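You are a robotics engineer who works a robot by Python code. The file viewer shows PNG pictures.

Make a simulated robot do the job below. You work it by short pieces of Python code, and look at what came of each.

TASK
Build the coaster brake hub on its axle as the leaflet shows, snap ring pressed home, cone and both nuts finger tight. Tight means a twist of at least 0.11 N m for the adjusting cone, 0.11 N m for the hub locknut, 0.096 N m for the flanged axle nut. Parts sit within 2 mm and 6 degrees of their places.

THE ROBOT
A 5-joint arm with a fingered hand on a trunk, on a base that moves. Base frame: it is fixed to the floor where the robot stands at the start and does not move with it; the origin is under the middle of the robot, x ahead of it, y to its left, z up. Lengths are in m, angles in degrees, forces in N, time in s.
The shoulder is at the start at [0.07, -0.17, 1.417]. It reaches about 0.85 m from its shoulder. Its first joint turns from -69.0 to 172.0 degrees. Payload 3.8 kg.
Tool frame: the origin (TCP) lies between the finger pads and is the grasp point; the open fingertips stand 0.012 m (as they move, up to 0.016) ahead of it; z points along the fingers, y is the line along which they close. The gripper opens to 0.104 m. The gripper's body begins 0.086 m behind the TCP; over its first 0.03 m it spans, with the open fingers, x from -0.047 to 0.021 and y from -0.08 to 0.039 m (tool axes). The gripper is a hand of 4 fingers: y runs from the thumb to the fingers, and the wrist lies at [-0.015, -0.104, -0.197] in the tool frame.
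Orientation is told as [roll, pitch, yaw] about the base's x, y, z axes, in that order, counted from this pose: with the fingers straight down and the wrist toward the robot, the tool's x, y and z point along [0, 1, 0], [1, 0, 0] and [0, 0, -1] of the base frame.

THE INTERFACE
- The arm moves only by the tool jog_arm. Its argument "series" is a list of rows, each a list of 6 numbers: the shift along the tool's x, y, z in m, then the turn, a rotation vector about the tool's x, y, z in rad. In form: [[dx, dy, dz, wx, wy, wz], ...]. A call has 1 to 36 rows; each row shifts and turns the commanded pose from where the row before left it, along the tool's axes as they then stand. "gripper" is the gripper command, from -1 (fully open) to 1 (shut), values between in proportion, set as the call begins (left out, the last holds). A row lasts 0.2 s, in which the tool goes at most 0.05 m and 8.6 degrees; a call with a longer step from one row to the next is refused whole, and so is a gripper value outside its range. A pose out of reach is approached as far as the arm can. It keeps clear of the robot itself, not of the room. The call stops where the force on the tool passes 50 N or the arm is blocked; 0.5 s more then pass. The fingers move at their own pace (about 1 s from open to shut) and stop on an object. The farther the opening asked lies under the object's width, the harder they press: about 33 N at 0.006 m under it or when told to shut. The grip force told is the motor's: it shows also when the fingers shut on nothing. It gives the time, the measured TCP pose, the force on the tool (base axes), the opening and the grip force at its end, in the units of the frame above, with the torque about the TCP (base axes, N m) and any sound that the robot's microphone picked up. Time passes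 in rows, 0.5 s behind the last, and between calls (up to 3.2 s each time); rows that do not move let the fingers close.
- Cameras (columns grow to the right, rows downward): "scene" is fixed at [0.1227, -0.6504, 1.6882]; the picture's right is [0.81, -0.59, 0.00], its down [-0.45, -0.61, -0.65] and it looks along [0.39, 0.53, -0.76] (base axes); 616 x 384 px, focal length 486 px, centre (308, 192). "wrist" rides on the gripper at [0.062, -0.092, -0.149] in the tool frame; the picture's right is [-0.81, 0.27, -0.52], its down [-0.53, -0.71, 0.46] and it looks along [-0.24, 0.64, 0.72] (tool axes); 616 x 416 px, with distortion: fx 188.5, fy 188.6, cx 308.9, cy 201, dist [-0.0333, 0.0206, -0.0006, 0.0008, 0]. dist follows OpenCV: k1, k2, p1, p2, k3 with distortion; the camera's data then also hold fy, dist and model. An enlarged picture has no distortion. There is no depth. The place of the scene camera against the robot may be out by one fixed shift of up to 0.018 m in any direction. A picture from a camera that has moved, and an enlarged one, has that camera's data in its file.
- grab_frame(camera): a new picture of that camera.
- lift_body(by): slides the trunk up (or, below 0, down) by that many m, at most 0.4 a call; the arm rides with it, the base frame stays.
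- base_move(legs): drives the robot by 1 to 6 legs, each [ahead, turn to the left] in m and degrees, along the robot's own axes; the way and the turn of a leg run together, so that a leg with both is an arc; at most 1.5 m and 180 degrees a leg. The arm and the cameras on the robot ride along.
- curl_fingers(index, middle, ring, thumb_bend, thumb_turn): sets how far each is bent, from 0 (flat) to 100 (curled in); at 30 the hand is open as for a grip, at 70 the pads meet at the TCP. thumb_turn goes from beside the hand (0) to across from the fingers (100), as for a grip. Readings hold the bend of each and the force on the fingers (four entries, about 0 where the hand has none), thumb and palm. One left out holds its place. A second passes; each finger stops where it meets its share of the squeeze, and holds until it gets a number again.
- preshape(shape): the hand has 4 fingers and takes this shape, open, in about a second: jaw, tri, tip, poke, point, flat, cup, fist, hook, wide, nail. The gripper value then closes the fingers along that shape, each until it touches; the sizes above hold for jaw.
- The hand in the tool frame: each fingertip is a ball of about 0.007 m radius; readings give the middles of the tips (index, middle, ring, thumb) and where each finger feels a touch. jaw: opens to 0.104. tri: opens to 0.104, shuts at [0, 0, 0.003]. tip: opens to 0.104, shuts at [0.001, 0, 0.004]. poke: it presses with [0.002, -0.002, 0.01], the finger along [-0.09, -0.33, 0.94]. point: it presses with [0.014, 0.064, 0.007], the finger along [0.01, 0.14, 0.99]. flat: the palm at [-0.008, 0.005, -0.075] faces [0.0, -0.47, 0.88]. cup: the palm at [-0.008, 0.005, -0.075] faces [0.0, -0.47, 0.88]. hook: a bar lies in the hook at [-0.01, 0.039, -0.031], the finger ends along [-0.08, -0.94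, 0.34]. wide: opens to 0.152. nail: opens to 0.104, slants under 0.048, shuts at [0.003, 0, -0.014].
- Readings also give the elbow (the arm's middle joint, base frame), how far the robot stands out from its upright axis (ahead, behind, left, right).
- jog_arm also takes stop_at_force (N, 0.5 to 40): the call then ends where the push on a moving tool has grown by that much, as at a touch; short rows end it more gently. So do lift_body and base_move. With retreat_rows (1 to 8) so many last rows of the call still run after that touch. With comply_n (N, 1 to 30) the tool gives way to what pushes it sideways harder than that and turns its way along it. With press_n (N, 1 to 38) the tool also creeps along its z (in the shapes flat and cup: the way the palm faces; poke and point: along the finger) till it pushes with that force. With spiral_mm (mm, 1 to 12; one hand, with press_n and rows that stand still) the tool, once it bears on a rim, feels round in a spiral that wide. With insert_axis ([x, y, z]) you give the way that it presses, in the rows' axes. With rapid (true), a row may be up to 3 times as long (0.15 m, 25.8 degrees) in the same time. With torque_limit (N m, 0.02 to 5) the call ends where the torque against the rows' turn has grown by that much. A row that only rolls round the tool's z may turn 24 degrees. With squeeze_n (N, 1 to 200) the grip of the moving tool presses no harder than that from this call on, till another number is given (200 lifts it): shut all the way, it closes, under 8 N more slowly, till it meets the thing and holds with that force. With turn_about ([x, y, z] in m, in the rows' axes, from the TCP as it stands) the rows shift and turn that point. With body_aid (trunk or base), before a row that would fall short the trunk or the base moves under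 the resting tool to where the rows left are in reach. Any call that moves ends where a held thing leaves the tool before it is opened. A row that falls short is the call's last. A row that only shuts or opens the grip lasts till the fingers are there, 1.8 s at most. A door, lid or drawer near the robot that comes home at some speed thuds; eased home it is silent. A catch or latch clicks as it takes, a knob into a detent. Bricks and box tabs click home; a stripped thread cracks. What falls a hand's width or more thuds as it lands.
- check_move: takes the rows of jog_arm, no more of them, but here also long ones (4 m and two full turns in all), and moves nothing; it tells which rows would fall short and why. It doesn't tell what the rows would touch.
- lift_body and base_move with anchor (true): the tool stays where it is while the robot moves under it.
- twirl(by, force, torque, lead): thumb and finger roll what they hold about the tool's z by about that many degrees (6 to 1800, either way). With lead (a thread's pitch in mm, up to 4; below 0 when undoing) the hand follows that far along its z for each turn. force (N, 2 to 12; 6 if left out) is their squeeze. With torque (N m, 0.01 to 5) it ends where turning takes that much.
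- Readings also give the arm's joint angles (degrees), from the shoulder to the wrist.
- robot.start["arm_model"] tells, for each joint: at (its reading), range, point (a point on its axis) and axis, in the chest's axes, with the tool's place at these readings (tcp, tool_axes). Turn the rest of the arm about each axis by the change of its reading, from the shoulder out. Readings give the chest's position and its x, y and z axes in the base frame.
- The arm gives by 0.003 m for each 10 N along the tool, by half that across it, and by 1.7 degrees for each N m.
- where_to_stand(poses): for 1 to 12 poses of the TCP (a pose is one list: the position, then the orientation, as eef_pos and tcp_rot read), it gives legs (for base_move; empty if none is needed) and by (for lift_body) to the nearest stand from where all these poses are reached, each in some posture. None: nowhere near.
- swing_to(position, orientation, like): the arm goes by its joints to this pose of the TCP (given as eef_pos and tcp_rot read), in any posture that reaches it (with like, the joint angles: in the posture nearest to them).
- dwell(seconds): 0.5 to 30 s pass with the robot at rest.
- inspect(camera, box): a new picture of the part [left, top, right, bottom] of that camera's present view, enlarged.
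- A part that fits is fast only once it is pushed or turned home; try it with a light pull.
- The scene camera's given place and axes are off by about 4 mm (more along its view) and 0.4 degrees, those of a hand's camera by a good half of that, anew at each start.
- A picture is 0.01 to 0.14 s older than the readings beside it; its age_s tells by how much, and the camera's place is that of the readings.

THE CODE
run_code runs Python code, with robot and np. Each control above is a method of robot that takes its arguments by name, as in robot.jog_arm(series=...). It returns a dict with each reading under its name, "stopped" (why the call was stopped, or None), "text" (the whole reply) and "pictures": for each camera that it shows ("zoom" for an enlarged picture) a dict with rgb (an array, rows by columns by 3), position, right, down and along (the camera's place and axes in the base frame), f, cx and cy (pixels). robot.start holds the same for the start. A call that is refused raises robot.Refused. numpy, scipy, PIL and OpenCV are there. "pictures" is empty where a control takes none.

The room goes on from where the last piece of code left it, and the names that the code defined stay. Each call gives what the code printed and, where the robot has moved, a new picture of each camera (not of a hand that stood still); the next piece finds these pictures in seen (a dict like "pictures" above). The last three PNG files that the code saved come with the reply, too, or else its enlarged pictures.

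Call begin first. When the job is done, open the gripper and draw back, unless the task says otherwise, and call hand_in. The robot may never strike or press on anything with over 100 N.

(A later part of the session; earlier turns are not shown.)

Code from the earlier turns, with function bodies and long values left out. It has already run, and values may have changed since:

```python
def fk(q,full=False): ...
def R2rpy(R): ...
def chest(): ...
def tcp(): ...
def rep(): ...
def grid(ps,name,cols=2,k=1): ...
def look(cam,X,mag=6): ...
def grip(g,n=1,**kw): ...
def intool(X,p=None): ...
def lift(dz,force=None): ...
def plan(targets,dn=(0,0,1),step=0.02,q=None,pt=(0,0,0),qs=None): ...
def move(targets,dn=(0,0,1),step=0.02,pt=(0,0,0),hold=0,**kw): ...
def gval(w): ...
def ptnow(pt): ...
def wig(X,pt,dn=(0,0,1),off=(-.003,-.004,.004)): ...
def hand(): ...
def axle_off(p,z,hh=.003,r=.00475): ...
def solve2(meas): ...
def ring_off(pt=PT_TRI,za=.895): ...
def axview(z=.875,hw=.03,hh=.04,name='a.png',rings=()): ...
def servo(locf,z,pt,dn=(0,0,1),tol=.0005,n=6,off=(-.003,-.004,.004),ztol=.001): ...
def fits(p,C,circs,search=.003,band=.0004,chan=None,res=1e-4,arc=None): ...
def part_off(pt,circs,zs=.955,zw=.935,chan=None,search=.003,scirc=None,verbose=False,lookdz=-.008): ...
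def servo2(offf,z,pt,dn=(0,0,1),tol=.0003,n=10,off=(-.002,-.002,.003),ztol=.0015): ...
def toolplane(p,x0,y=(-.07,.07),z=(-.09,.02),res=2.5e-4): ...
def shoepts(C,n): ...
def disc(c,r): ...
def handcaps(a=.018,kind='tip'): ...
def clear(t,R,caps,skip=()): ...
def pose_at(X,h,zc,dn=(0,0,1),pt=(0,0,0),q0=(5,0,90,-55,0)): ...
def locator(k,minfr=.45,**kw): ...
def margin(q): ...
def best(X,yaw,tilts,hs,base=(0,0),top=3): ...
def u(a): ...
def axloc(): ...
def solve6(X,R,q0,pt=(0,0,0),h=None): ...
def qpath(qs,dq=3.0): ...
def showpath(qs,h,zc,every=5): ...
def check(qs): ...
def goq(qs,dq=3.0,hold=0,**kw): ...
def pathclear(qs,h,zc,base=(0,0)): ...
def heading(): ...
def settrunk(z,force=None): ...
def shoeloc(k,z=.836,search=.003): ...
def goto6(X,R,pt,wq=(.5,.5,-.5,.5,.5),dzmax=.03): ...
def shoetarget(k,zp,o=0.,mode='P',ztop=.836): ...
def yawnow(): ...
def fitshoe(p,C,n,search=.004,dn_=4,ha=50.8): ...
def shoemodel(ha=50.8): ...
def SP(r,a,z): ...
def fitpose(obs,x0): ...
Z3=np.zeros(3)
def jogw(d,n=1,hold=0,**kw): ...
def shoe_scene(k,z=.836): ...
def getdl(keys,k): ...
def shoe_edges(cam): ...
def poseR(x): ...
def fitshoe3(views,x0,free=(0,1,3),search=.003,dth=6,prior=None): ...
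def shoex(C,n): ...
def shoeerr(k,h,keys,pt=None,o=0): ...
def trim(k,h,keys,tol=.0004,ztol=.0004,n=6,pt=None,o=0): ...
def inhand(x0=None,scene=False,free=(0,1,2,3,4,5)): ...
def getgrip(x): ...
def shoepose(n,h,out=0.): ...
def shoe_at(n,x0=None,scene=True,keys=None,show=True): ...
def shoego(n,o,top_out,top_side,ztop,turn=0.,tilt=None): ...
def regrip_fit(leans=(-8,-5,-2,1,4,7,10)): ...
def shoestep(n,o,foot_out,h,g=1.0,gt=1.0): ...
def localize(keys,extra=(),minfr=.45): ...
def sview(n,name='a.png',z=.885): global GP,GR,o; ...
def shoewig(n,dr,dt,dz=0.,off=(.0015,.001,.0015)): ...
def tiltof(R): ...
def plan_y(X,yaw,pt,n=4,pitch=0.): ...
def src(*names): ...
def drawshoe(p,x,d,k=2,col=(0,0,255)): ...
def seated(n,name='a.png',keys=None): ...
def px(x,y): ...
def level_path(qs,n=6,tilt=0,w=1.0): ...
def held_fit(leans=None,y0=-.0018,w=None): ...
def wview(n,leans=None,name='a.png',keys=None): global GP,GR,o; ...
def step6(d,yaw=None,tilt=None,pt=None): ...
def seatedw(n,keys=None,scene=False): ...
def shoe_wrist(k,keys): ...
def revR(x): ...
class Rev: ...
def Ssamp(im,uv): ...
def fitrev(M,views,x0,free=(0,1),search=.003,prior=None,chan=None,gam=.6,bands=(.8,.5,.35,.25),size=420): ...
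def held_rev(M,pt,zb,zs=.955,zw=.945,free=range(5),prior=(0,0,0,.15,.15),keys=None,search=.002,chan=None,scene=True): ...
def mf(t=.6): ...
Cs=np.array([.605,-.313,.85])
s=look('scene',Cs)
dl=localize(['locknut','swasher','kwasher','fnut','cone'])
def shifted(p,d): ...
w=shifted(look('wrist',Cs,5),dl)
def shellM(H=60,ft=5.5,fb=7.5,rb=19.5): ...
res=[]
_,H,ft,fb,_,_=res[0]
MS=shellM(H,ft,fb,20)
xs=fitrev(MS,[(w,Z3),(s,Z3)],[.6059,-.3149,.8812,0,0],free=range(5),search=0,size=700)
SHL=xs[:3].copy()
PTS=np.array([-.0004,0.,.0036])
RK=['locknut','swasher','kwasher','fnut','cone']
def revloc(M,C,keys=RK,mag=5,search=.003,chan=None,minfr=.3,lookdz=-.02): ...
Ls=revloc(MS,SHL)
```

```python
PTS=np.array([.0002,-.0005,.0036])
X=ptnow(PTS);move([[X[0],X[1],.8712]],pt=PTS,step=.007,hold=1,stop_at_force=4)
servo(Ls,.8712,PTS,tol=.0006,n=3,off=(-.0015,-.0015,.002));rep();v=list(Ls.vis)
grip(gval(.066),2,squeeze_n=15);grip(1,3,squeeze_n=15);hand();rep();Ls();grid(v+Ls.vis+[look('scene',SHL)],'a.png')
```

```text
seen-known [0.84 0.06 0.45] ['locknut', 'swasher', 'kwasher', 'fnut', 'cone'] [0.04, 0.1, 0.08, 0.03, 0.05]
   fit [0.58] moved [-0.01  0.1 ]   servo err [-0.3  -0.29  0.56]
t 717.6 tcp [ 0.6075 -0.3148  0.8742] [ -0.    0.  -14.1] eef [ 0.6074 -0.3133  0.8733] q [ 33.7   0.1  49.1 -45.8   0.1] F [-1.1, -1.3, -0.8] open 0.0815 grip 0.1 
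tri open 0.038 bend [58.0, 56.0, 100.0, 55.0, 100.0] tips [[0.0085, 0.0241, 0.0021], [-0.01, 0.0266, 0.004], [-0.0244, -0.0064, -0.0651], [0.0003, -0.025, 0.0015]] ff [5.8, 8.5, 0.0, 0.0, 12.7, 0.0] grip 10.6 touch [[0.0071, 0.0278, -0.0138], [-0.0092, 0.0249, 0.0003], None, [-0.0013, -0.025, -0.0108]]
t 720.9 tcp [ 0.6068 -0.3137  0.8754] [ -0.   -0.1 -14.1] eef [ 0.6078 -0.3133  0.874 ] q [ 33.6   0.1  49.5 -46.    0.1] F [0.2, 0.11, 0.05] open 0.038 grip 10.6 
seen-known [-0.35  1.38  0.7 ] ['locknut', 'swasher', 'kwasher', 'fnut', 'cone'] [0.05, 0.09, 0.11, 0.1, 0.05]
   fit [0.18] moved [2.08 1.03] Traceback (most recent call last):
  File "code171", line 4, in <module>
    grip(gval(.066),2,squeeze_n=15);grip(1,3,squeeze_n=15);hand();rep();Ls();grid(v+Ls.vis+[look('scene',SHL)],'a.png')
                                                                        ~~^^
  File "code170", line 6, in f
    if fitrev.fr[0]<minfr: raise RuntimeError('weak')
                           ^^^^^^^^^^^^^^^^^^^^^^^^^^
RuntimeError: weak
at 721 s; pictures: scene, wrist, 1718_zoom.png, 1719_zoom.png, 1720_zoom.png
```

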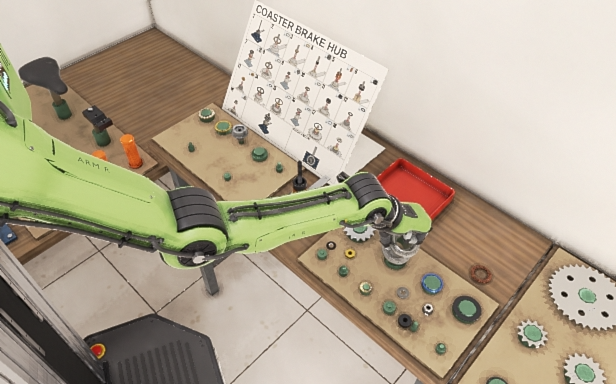

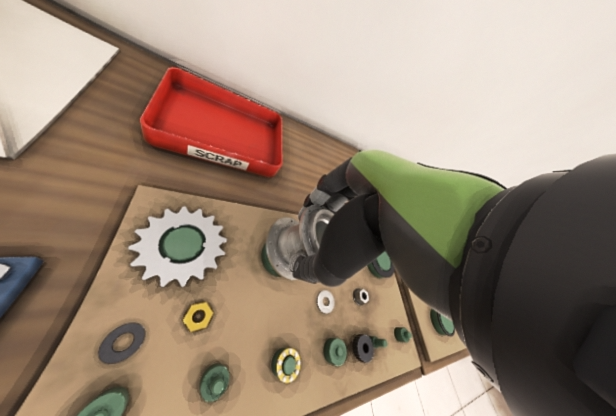

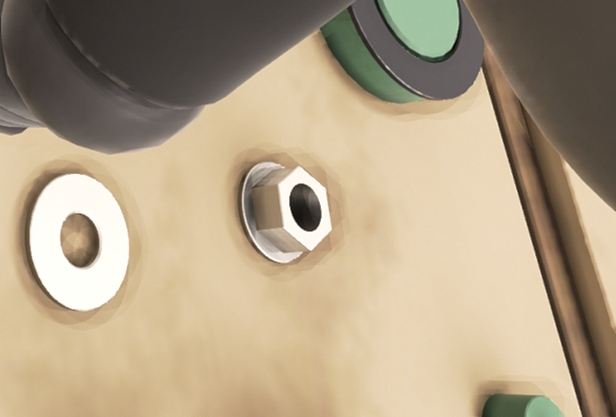

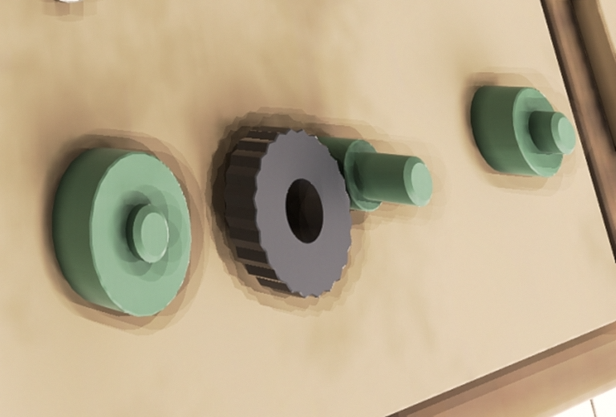

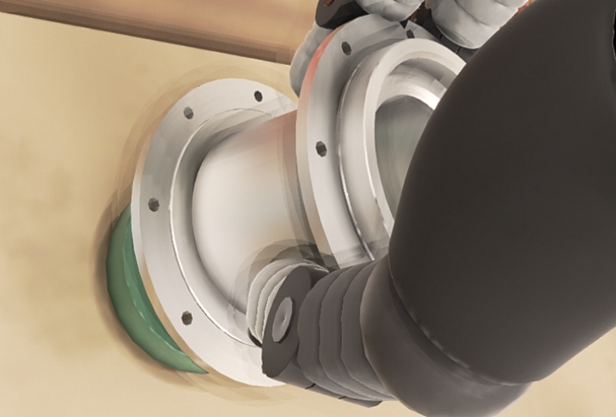

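```python
dl=Ls.dl;w=look('wrist',SHL+[0,0,-.01],4);s=look('scene',SHL+[0,0,-.01]);best_=[]
for tx in (0,.12,.24):
  for ty in (-.12,0,.12):
    for dz in (.012,.018,.024):
        R_=revR([0,0,0,tx,ty]);top=SHL-[0,0,.03-dz]+R_@[0,0,.03]
        x=fitrev(MS,[(w,dl),(s,Z3)],np.r_[top,tx,ty],free=range(5),search=.004,bands=(1.5,1,.6,.3));best_.append((sum(fitrev.fr),x))
best_.sort(key=lambda a:-a[0]);x=fitrev(MS,[(w,dl),(s,Z3)],best_[0][1],free=range(5),search=0,size=600);print(x,(x[:3]-SHL)*1e3,np.degrees(x[3:]),fitrev.fr,'bottom',(x[:3]+revR(x)@[0,0,-.059]-SHL+[0,0,.059])*1e3)
grid(fitrev.vis+[w,s],'a.png')
```

```text
[ 0.6064 -0.3263  0.8943  0.2702 -0.0054] [  0.4711 -11.3148  13.2132] [15.4826 -0.3122] [0.32, 0.34] bottom [ 0.7888  4.435  15.3551]
at 721 s; pictures: a.png
```

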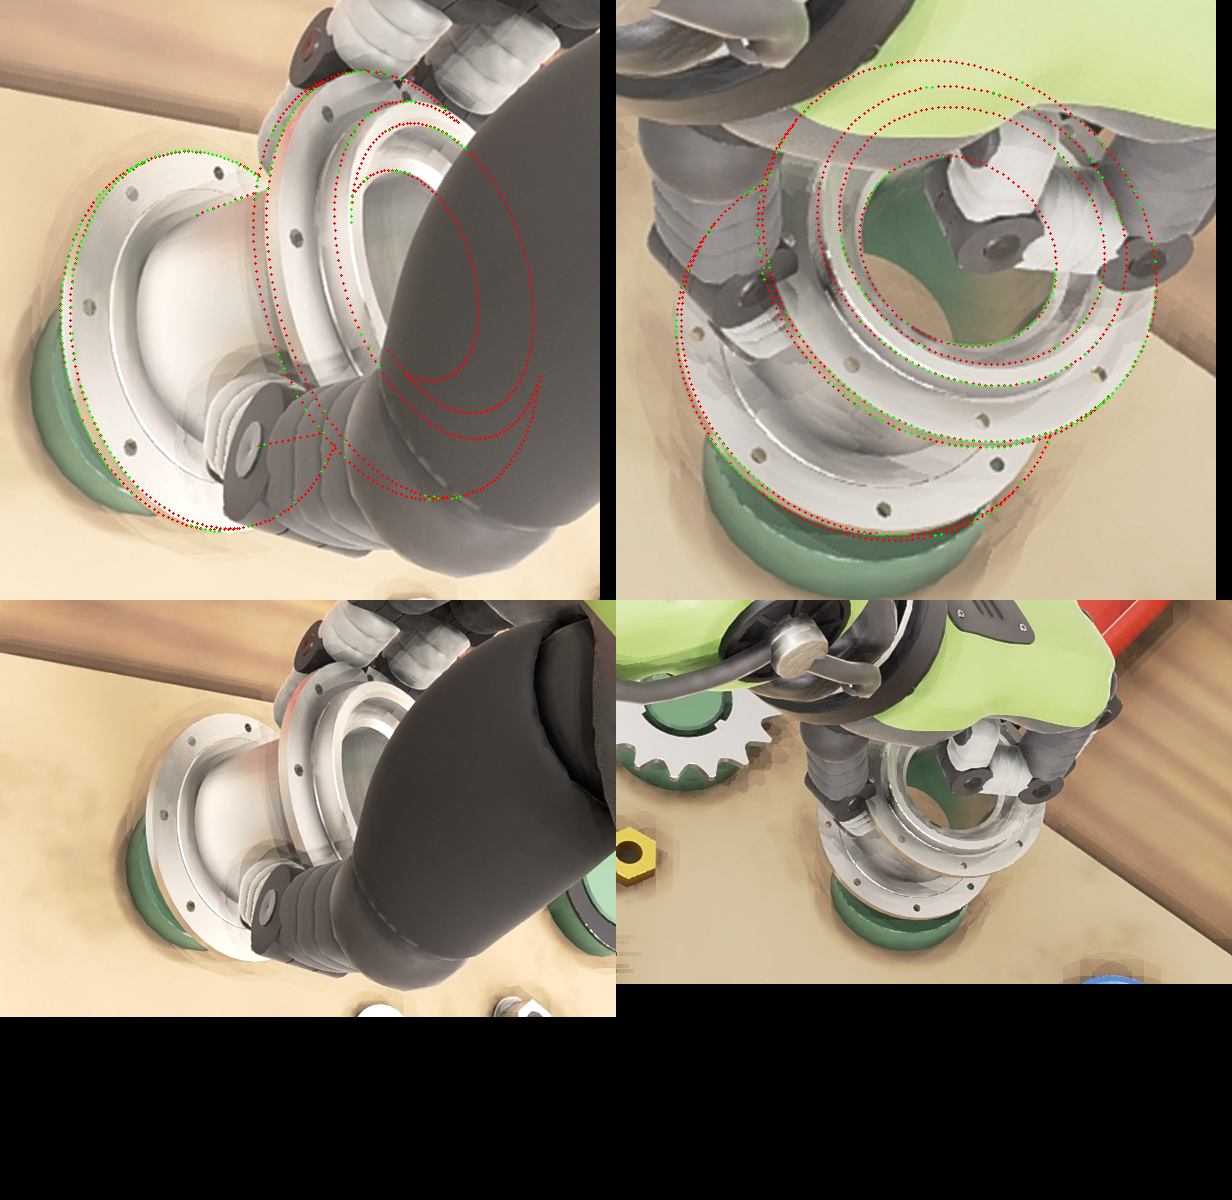

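```python
t,R=tcp();PB=R.T@(x[:3]+dl+revR(x)@[0,0,-.059]-t);DN=R.T@(-revR(x)[:,2]);print(PB,DN)
lift(.012,3);print('F',mf());hand()
qs=[];rows,q=plan([ptnow(PB)],DN,pt=PB,qs=qs);print(q.round(1),R2rpy(chest()[1]@fk(q)[1]))
move([ptnow(PB)],DN,pt=PB,hold=1);rep();hand()
def shellpose(search=.003,bands=(1.2,.8,.5,.3),keys=RK,scene=True,mag=4):
    global PB,DN
    t,R=tcp();dl=localize(keys);top=t+R@(PB-.059*DN);up_=-R@DN
    V=[(look('wrist',top-[0,0,.025],mag),dl)]+([(look('scene',top-[0,0,.025]),Z3)] if scene else [])
    x=fitrev(MS,V,np.r_[top-dl,-up_[1],up_[0]],free=range(5),search=search,bands=bands,size=500);b=x[:3]+revR(x)@[0,0,-.059]
    PB=R.T@(b+dl-t);DN=R.T@(-revR(x)[:,2]);shellpose.V=V;shellpose.dl=dl
    print('   fit',fitrev.fr,'bottom',b.round(4),'tilt',np.degrees(x[3:]).round(1),'PB',(PB*1e3).round(1),'DN',np.degrees(DN[:2]).round(1));return x,b
x,b=shellpose();print((b-SHL+[0,0,.059])*1e3);grid(fitrev.vis+[v[0] for v in shellpose.V],'a.png')
```

```text
[ 0.0043 -0.0016  0.0372] [ 0.2607 -0.061   0.9635]
F [ 0.17 -0.16 -2.76]
tri open 0.0393 bend [58.0, 56.0, 100.0, 55.0, 100.0] tips [[0.0075, 0.0226, 0.0021], [-0.0099, 0.0264, 0.0028], [-0.0256, -0.005, -0.0656], [0.0, -0.0242, 0.0023]] ff [4.9, 9.6, 0.1, 0.1, 13.0, 0.0] grip 15.1 touch [[0.0058, 0.0289, -0.015], [-0.0089, 0.0249, -0.0002], None, [-0.0014, -0.0237, -0.0095]]
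[ 28.6  -1.9  56.8 -42.5 -24.9] [-15.1432  -3.4963   6.5168]
t 725.0 tcp [ 0.604  -0.3047  0.8858] [-15.1  -3.5   6.5] eef [ 0.6042 -0.3038  0.8866] q [ 28.4  -1.9  57.  -42.5 -24.9] F [0.7, 0.0, -2.1] open 0.039 grip 14.4 
tri open 0.039 bend [58.0, 56.0, 100.0, 55.0, 100.0] tips [[0.0075, 0.0226, 0.0021], [-0.0099, 0.0264, 0.0028], [-0.0256, -0.005, -0.0656], [0.0, -0.0242, 0.0023]] ff [4.8, 9.6, 0.0, 0.0, 13.4, 0.0] grip 14.4 touch [[0.0062, 0.0294, -0.0149], [-0.0086, 0.0245, 0.0], None, [-0.0016, -0.024, -0.009]]
seen-known [-0.53 -0.2  -1.29] ['locknut', 'swasher', 'kwasher', 'fnut', 'cone'] [0.03, 0.13, 0.04, 0.12, 0.06]
   fit [0.37, 0.58] bottom [ 0.6051 -0.3075  0.8515] tilt [3.3 0.8] PB [ 6.3 -1.9 35.1] DN [18.1 -3.9]
[-0.7785  7.4167 29.3813]
at 725 s; pictures: scene, wrist, a.png
```

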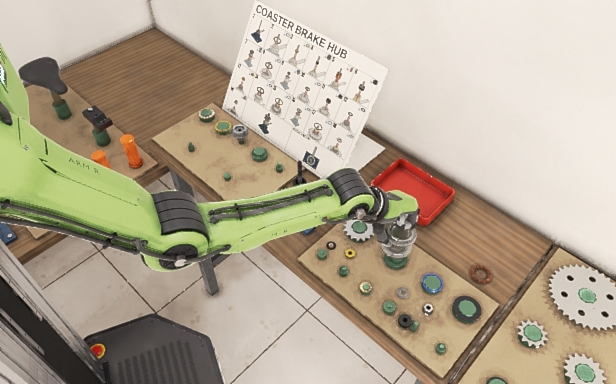

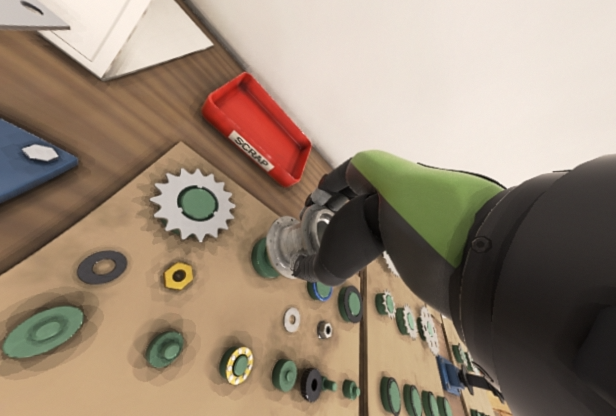

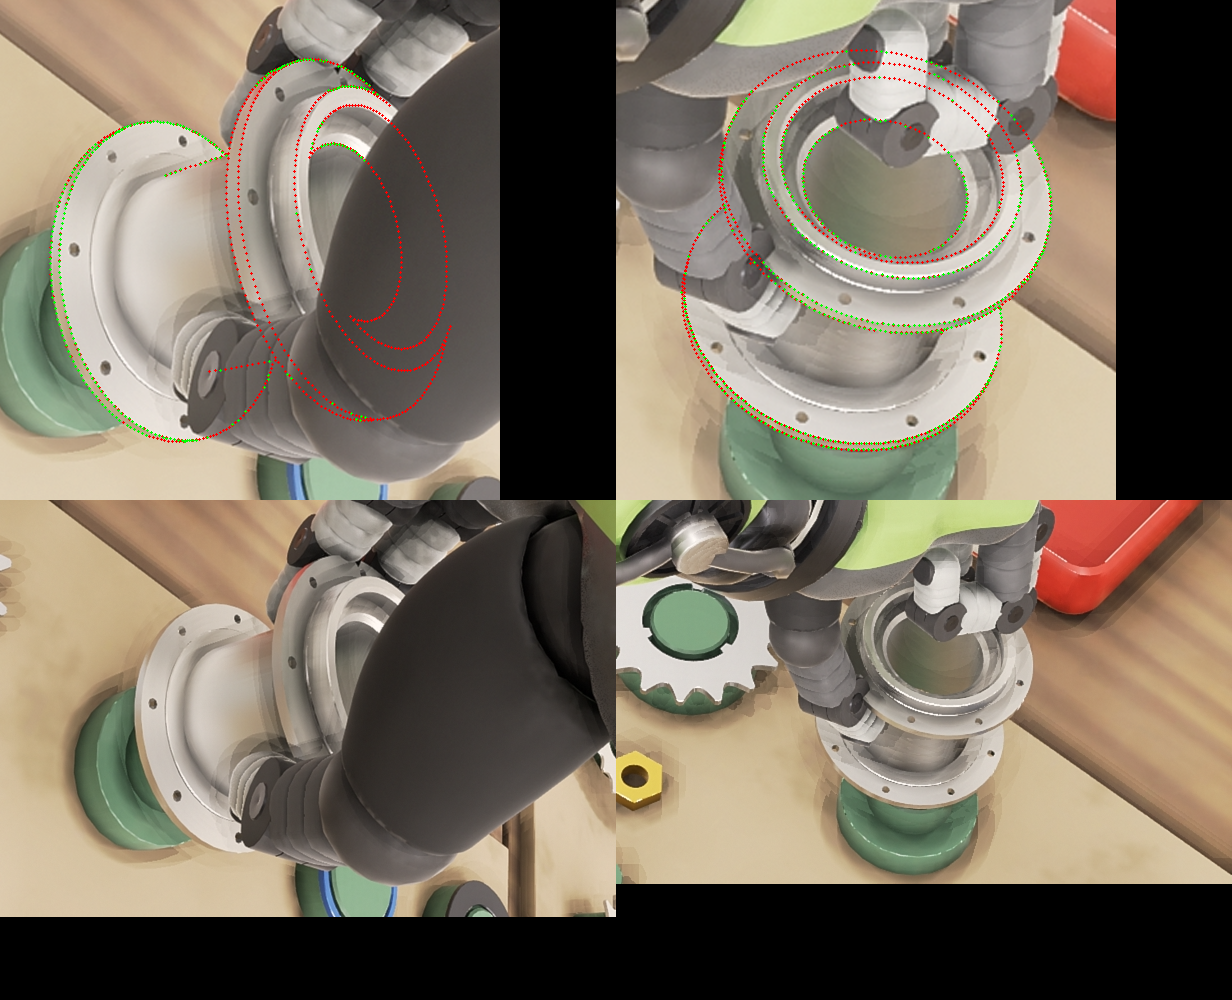

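```python
SB=SHL-[0,0,.059]
for it in range(3):
    e=SB+[0,0,.024]-b;move([ptnow(PB)+e],DN,pt=PB,hold=1);x,b=shellpose();print((b-SB)*1e3)
    if np.hypot(*(b-SB)[:2])<.0008 and np.degrees(np.hypot(*x[3:]))<1.2: break
rep();hand();grid(fitrev.vis+[v[0] for v in shellpose.V],'a.png')
```

```text
seen-known [-0.59  0.15 -1.62] ['locknut', 'swasher', 'kwasher', 'fnut', 'cone'] [0.07, 0.06, 0.12, 0.1, 0.07]
   fit [0.52, 0.59] bottom [ 0.6064 -0.3155  0.8465] tilt [0.1 0.1] PB [ 6.4 -1.9 35. ] DN [18.4 -3.9]
[ 0.5516 -0.5224 24.4144]
t 725.8 tcp [ 0.6046 -0.3104  0.8802] [-18.6  -3.9   9.7] eef [ 0.6043 -0.3107  0.8809] q [ 28.1  -1.7  55.7 -39.4 -29.2] F [-0.1, -0.3, -2.9] open 0.039 grip 13.8 
tri open 0.039 bend [58.0, 56.0, 100.0, 55.0, 100.0] tips [[0.0075, 0.0226, 0.0021], [-0.0099, 0.0264, 0.0028], [-0.0256, -0.005, -0.0656], [0.0, -0.0242, 0.0023]] ff [4.9, 9.6, 0.0, 0.0, 13.4, 0.0] grip 13.8 touch [[0.0063, 0.0289, -0.0147], [-0.0086, 0.0256, 0.0002], None, [-0.0019, -0.0241, -0.009]]
at 726 s; pictures: scene, wrist, a.png
```

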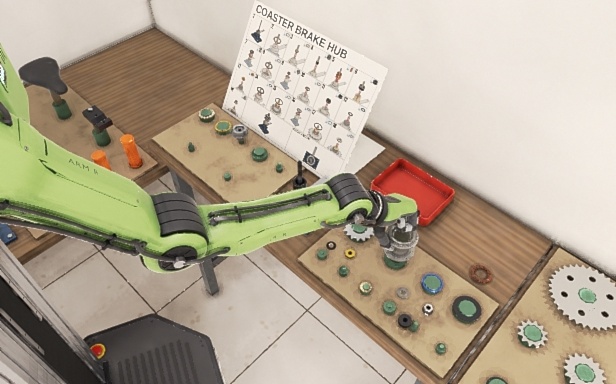

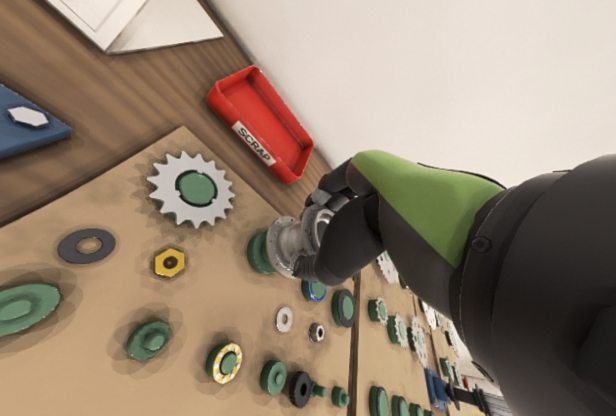

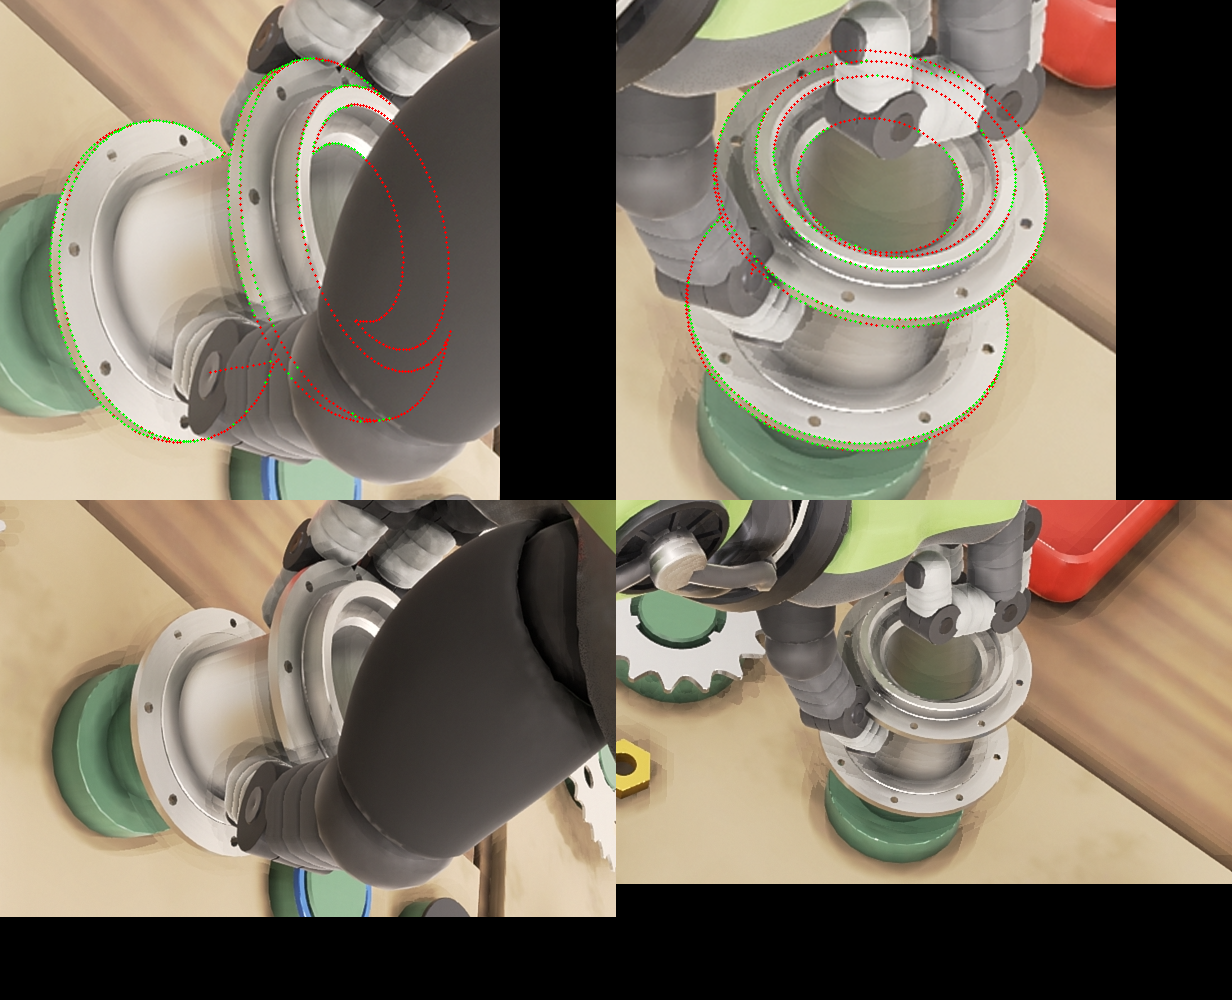

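```python
wig(ptnow(PB)+(SB-b)*[1,1,0]*.8-[0,0,.002],PB,DN,off=(-.001,-.001,.002));x,b=shellpose();print((b-SB)*1e3)
r=lift(-(b[2]-SB[2])-.001,3);print(r['stopped']);print(mf());x,b=shellpose();print((b-SB)*1e3);grid(fitrev.vis+[v[0] for v in shellpose.V],'a.png')
```

```text
seen-known [ 0.1  -0.1  -0.87] ['locknut', 'swasher', 'kwasher', 'fnut', 'cone'] [0.03, 0.07, 0.03, 0.03, 0.05]
   fit [0.52, 0.56] bottom [ 0.6062 -0.3151  0.8439] tilt [0.2 0. ] PB [ 6.5 -2.  35. ] DN [18.4 -4. ]
[ 0.2718 -0.1446 21.7466]
None
[-0.73 -0.03 -1.58]
seen-known [-0.37  0.48 -0.91] ['locknut', 'swasher', 'kwasher', 'fnut', 'cone'] [0.09, 0.06, 0.16, 0.08, 0.05]
   fit [0.51, 0.56] bottom [ 0.6064 -0.3151  0.8221] tilt [0.1 0. ] PB [ 6.2 -2.  34.8] DN [18.3 -3.9]
[ 0.495  -0.1297  0.0069]
at 729 s; pictures: scene, wrist, a.png
```

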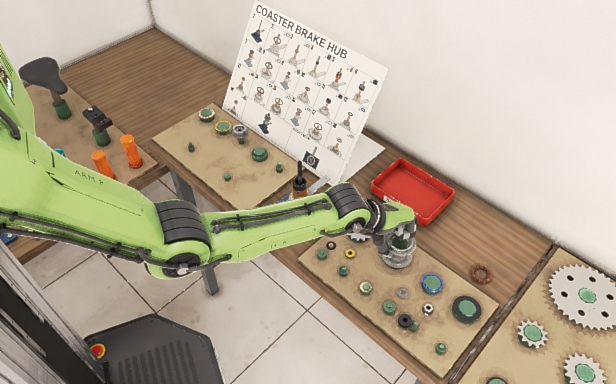

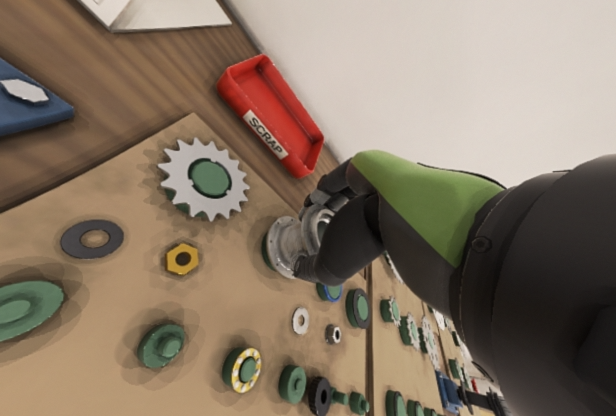

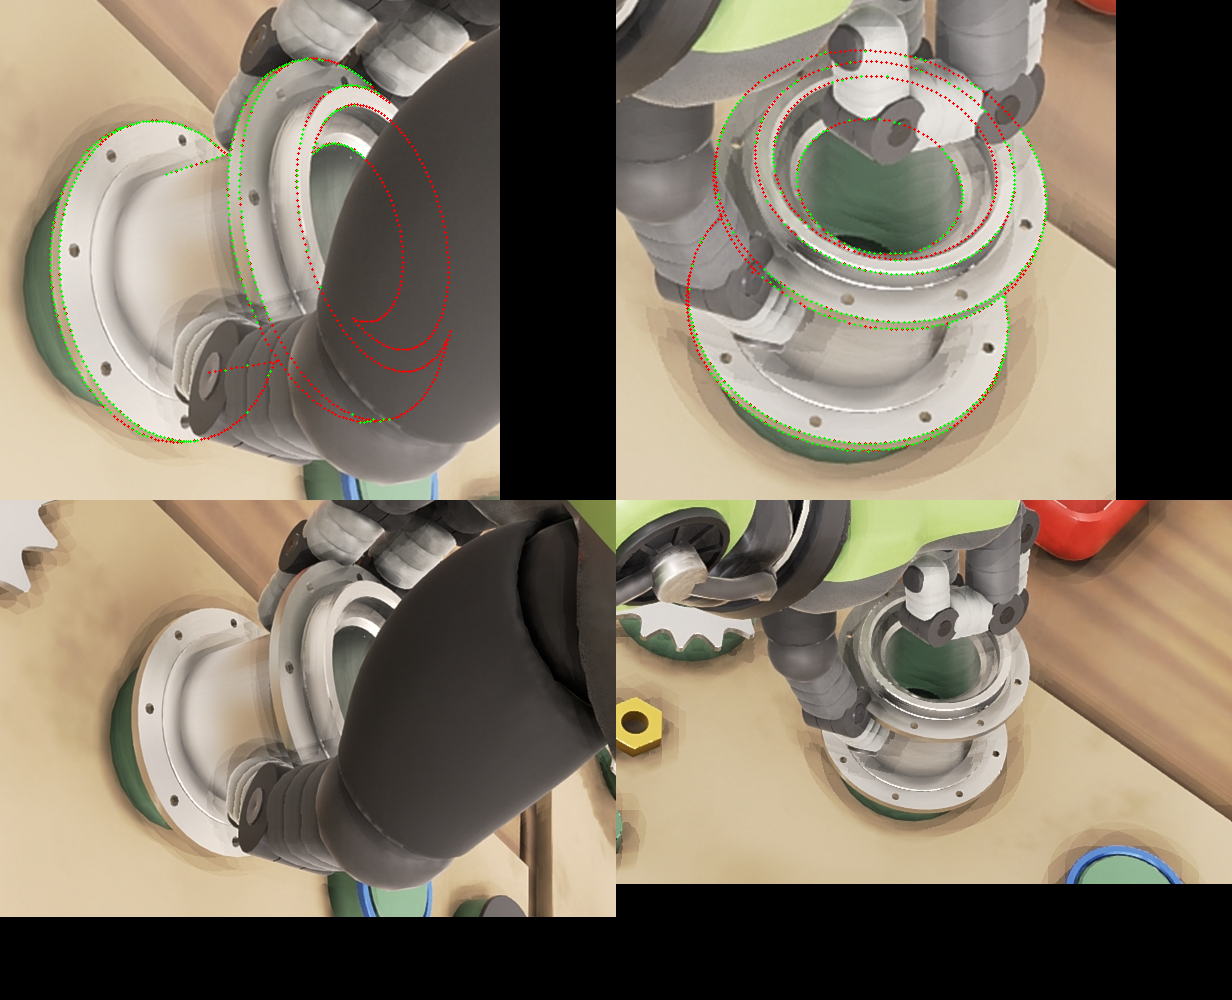

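```python
grip(gval(.084),3);lift(.035,3);rep()
move([[SHL[0],SHL[1],.897]],pt=PTS,hold=1);grip(gval(.076),1)
dl=localize(RK);w=look('wrist',SHL-[0,0,.02],5);x=fitrev(MS,[(w,dl)],np.r_[SHL,0,0],free=(0,1));print((x[:3]-SHL)*1e3,fitrev.fr);SHL=x[:3].copy();Ls=revloc(MS,SHL)
servo(Ls,.890,PTS,tol=.0006,n=3)
X=ptnow(PTS);move([[X[0],X[1],.8737]],pt=PTS,step=.007,hold=1,stop_at_force=4)
servo(Ls,.8737,PTS,tol=.0005,n=4,off=(-.0015,-.0015,.002),ztol=.0005);rep();hand();grid(Ls.vis+[look('scene',SHL)],'a.png')
```

```text
t 733.5 tcp [ 0.6042 -0.3083  0.8898] [-18.6  -3.9   9.7] eef [ 0.6052 -0.3095  0.8908] q [ 28.2  -1.7  55.1 -38.9 -29.2] F [-0.9, -0.4, 0.7] open 0.0839 grip 0.1 
seen-known [-0.07  1.66 -0.77] ['locknut', 'swasher', 'kwasher', 'fnut', 'cone'] [0.03, 0.04, 0.06, 0.07, 0.04]
[ 0.4608 -0.0277  0.    ] [0.74]
seen-known [-0.08  1.67 -0.77] ['locknut', 'swasher', 'kwasher', 'fnut', 'cone'] [0.03, 0.05, 0.06, 0.07, 0.05]
   fit [0.74] moved [ 0.   -0.01]   servo err [ 0.85  2.1  -8.2 ]
seen-known [ 0.7   1.61 -0.24] ['locknut', 'swasher', 'kwasher', 'fnut', 'cone'] [0.03, 0.02, 0.02, 0.03, 0.02]
   fit [0.66] moved [-0.05 -0.05]   servo err [ 0.31 -0.64  0.11]
seen-known [-0.06  2.55 -1.37] ['locknut', 'swasher', 'kwasher', 'fnut', 'cone'] [0.13, 0.08, 0.18, 0.15, 0.12]
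   fit [0.66] moved [-0.02 -0.03]   servo err [-0.03 -0.7   1.55]
seen-known [-0.15  1.66 -0.75] ['locknut', 'swasher', 'kwasher', 'fnut', 'cone'] [0.04, 0.01, 0.09, 0.04, 0.08]
   fit [0.67] moved [0.   0.02]   servo err [-0.61 -0.27  0.06]
seen-known [-0.59  1.83 -1.27] ['locknut', 'swasher', 'kwasher', 'fnut', 'cone'] [0.06, 0.08, 0.1, 0.05, 0.04]
   fit [0.63] moved [-0.02 -0.  ]   servo err [-0.44 -0.04 -0.01]
t 739.8 tcp [ 0.6066 -0.3134  0.8773] [ -0.    0.1 -14.1] eef [ 0.6083 -0.3154  0.8789] q [ 35.    0.1  43.5 -41.6   0.1] F [-0.4, 0.1, -0.5] open 0.0752 grip 0.0 
tri open 0.0752 bend [41.0, 41.0, 95.0, 41.0, 99.0] tips [[0.0088, 0.045, 0.0042], [-0.0085, 0.0454, 0.0034], [-0.025, -0.0068, -0.0541], [0.0001, -0.0463, 0.0032]] ff [0.1, 0.0, 0.0, 0.1, 0.0, 0.0] grip 0.0 touch None
at 740 s; pictures: scene, wrist, a.png
```

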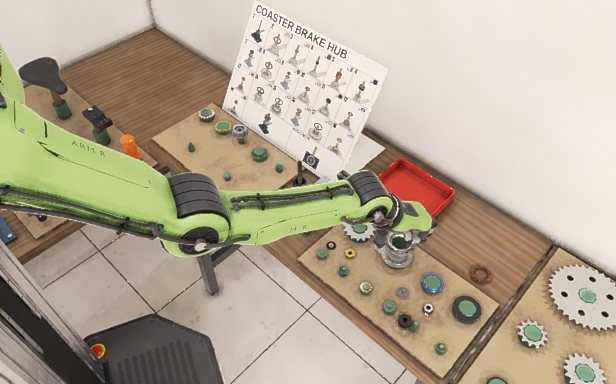

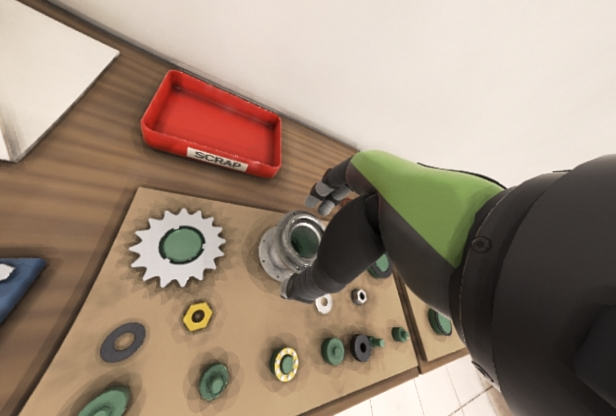

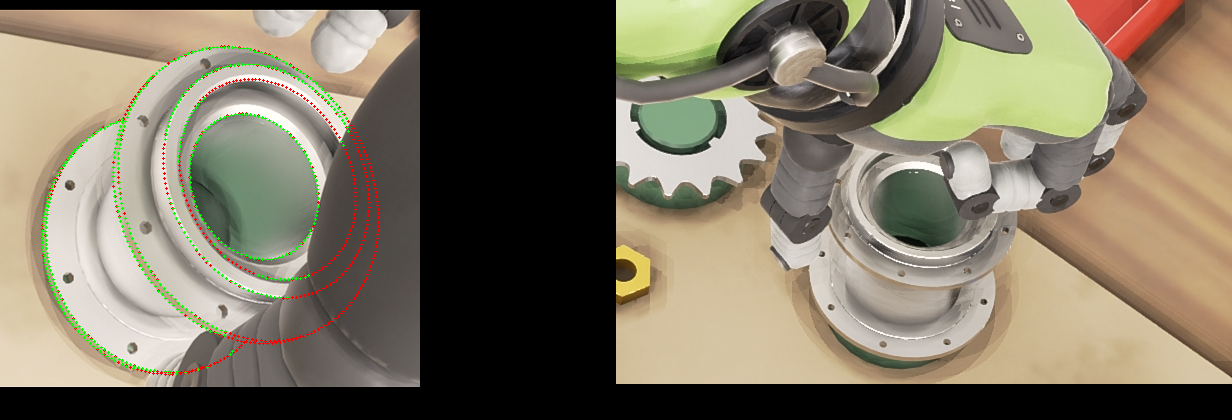

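```python
lift(-.002);c=Ls();print(intool(c-[0,0,.00775])*1e3)
grip(gval(.057),5,squeeze_n=8);hand();rep()
c=Ls();print(intool(c-[0,0,.00775])*1e3);grid(Ls.vis+[look('scene',SHL)],'a.png')
```

```text
seen-known [ 0.1   1.94 -0.77] ['locknut', 'swasher', 'kwasher', 'fnut', 'cone'] [0.08, 0.11, 0.12, 0.07, 0.05]
   fit [0.61] moved [-0.08 -0.01] [ 0.2913 -1.1318  3.5074]
tri open 0.0578 bend [48.0, 48.0, 100.0, 48.0, 100.0] tips [[0.0082, 0.0361, 0.0042], [-0.0087, 0.0363, 0.0047], [-0.0246, -0.0047, -0.064], [0.0, -0.0362, 0.003]] ff [2.8, 3.4, 0.1, 0.1, 6.9, 0.1] grip 6.9 touch [[0.0073, 0.0313, 0.0042], [-0.0075, 0.0309, 0.0047], None, [0.0001, -0.031, 0.0034]]
t 742.5 tcp [ 0.607  -0.3134  0.8761] [ -0.    0.  -14.1] eef [ 0.6072 -0.3148  0.8767] q [ 35.2   0.1  42.8 -41.    0.1] F [-0.3, 0.2, 0.07] open 0.0578 grip 6.9 
seen-known [-0.17  2.19 -1.01] ['locknut', 'swasher', 'kwasher', 'fnut', 'cone'] [0.08, 0.09, 0.14, 0.14, 0.09]
   fit [0.56] moved [-0.02 -0.01] [ 0.3372 -0.9192  3.7115]
at 742 s; pictures: scene, wrist, a.png
```

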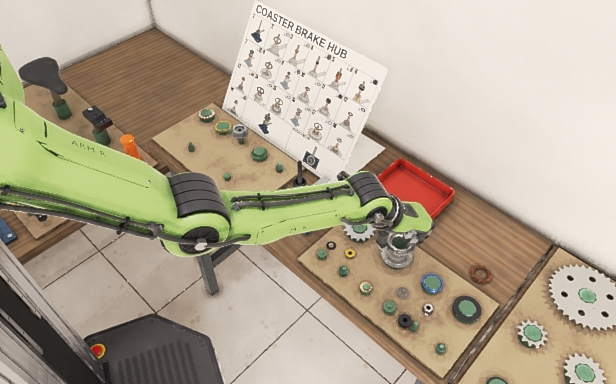

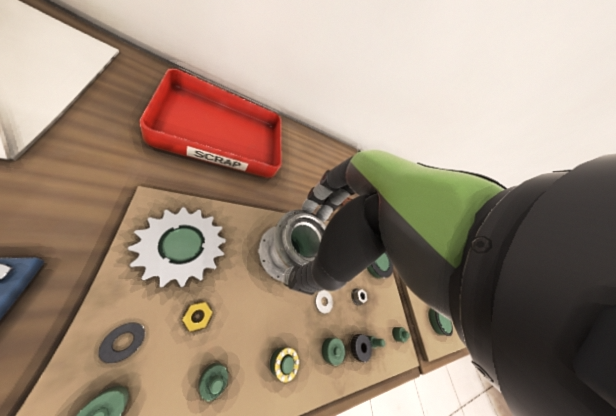

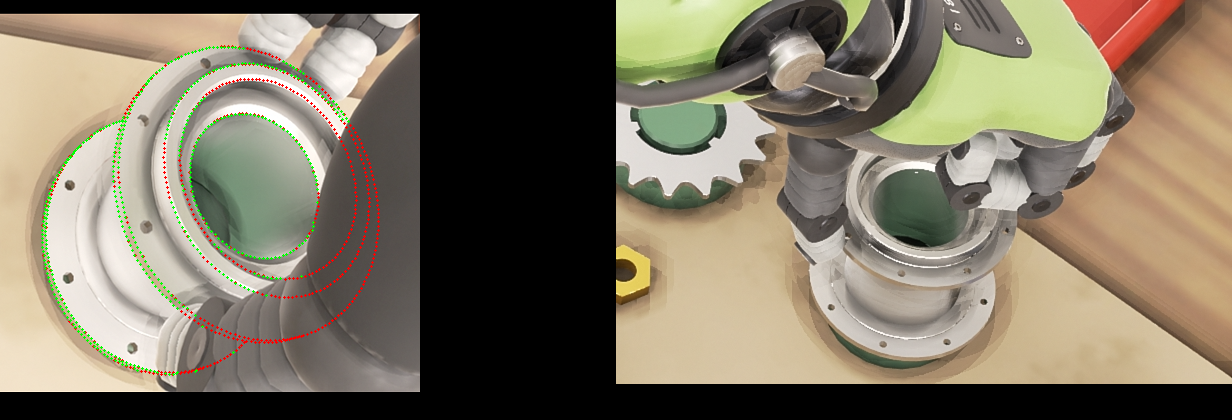

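```python
t,R=tcp();PB=R.T@(c-[0,0,.059]-t);DN=R.T@[0,0,-1.]
lift(.007);print(mf());hand();x,b=shellpose(search=.001)
print(mf(4));hand();x,b=shellpose(search=.001);grid(fitrev.vis,'a.png')
```

```text
[-0.42  0.25  0.03]
tri open 0.0566 bend [48.0, 48.0, 95.0, 48.0, 100.0] tips [[0.0082, 0.0359, 0.0039], [-0.0094, 0.0344, 0.0043], [-0.0243, -0.0066, -0.0554], [0.0002, -0.0363, 0.0028]] ff [0.1, 0.0, 0.0, 0.0, 0.1, 0.0] grip 0.0 touch None
seen-known [-0.03  1.46 -0.39] ['locknut', 'swasher', 'kwasher', 'fnut', 'cone'] [0.1, 0.05, 0.17, 0.13, 0.1]
   fit [0.26, 0.13] bottom [ 0.6055 -0.3144  0.8276] tilt [-0.6  0.1] PB [ 1.  -1.7 56.2] DN [-0.6  0. ]
[-0.07 -0.04 -0.02]
tri open 0.0566 bend [48.0, 48.0, 95.0, 48.0, 100.0] tips [[0.0082, 0.0359, 0.0039], [-0.0094, 0.0344, 0.0043], [-0.0243, -0.0066, -0.0554], [0.0002, -0.0363, 0.0028]] ff [0.0, 0.0, 0.0, 0.0, 0.0, 0.0] grip 0.1 touch None
seen-known [-0.18  1.46 -0.4 ] ['locknut', 'swasher', 'kwasher', 'fnut', 'cone'] [0.07, 0.07, 0.14, 0.15, 0.11]
   fit [0.36, 0.18] bottom [ 0.6056 -0.3143  0.8257] tilt [-0.5 -0.4] PB [ 1.  -1.8 58. ] DN [-0.3  0.5]
at 748 s; pictures: scene, wrist, a.png
```

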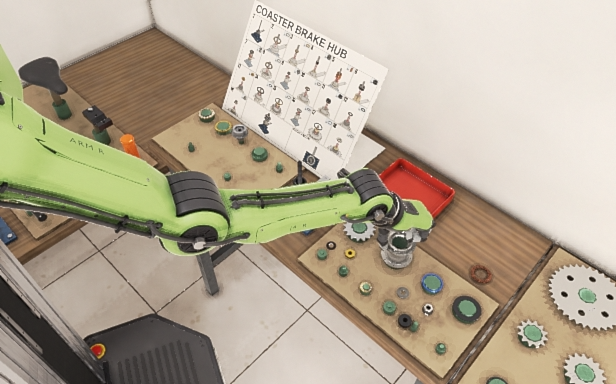

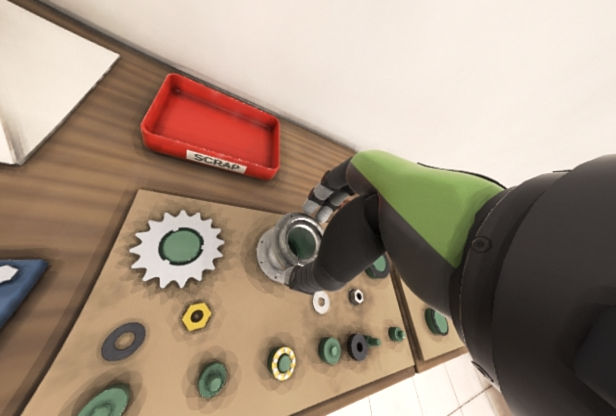

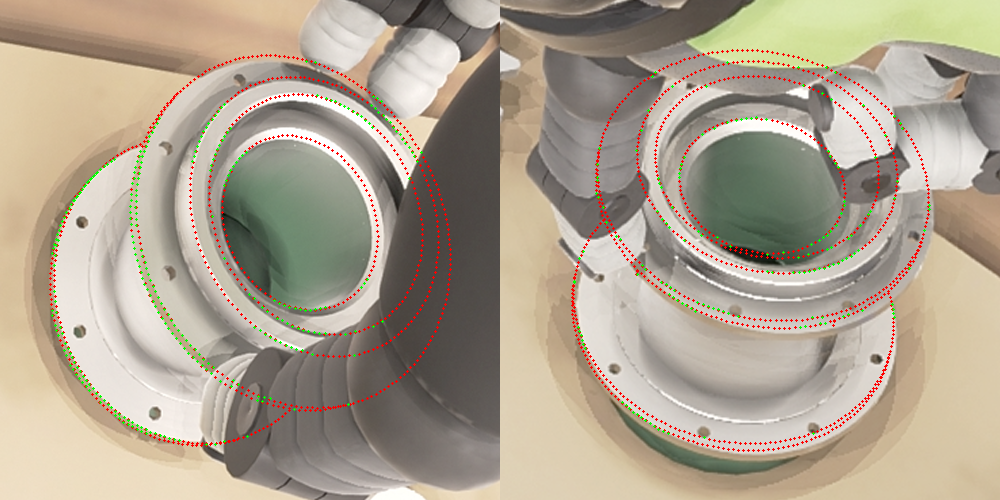

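```python
grip(gval(.074),2);c=Ls();print(intool(c-[0,0,.00775])*1e3)
zt=c[2]-.00775-.0092;X=ptnow(PTS);move([[c[0],c[1],X[2]]],pt=PTS);move([[c[0],c[1],zt]],pt=PTS,step=.007,hold=1,stop_at_force=4)
servo(Ls,zt,PTS,tol=.0005,n=4,off=(-.001,-.001,.002),ztol=.001);c=Ls();print(intool(c-[0,0,.00775])*1e3)
grip(gval(.046),8,squeeze_n=2);hand();rep()
t,R=tcp();PB=R.T@(c-[0,0,.059]-t);DN=R.T@[0,0,-1.];x,b=shellpose(search=.001);grid(fitrev.vis,'a.png')
```

```text
seen-known [-0.17  1.47 -0.43] ['locknut', 'swasher', 'kwasher', 'fnut', 'cone'] [0.1, 0.05, 0.16, 0.12, 0.1]
   fit [0.62] moved [-0.01 -0.02] [ 0.5584 -0.8639 10.401 ]
seen-known [0.4  1.25 0.01] ['locknut', 'swasher', 'kwasher', 'fnut', 'cone'] [0.1, 0.12, 0.17, 0.1, 0.06]
   fit [0.58] moved [-0.09  0.  ]   servo err [ 0.72  0.18 -0.45]
seen-known [0.63 0.59 0.49] ['locknut', 'swasher', 'kwasher', 'fnut', 'cone'] [0.03, 0.05, 0.09, 0.05, 0.06]
   fit [0.57] moved [-0.13  0.01]   servo err [-0.78 -0.07 -1.01]
seen-known [ 0.19  1.26 -0.07] ['locknut', 'swasher', 'kwasher', 'fnut', 'cone'] [0.09, 0.08, 0.17, 0.12, 0.07]
   fit [0.57] moved [-0.05  0.02]   servo err [-0.21  0.32  0.07]
seen-known [ 0.2   1.27 -0.06] ['locknut', 'swasher', 'kwasher', 'fnut', 'cone'] [0.09, 0.09, 0.18, 0.12, 0.07]
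   fit [0.57] moved [-0.05  0.01] [ 0.453  -0.7884 -6.0306]
tri open 0.0544 bend [49.0, 50.0, 97.0, 49.0, 100.0] tips [[0.0091, 0.0339, 0.0039], [-0.0088, 0.0335, 0.0045], [-0.0252, -0.0066, -0.0581], [-0.0004, -0.0348, 0.0032]] ff [0.8, 0.2, 0.1, 0.0, 1.4, 0.0] grip 2.0 touch [[0.008, 0.0308, -0.0038], None, None, [-0.0015, -0.0316, -0.0039]]
t 754.7 tcp [ 0.6069 -0.3143  0.8669] [ -0.    0.  -14.1] eef [ 0.6061 -0.3144  0.8667] q [ 36.8   0.1  36.8 -36.6   0.1] F [-0.27, 0.2, -0.09] open 0.0544 grip 2.0 stopped in row 2: the held thing left the tool; the commanded pose is now the measured one
seen-known [0.23 1.13 0.14] ['locknut', 'swasher', 'kwasher', 'fnut', 'cone'] [0.11, 0.07, 0.19, 0.13, 0.12]
   fit [0.52, 0.46] bottom [ 0.6064 -0.315   0.822 ] tilt [ 0. -0.] PB [ 0.4 -0.3 44.8] DN [0.1 0. ]
at 755 s; pictures: scene, wrist, a.png
```

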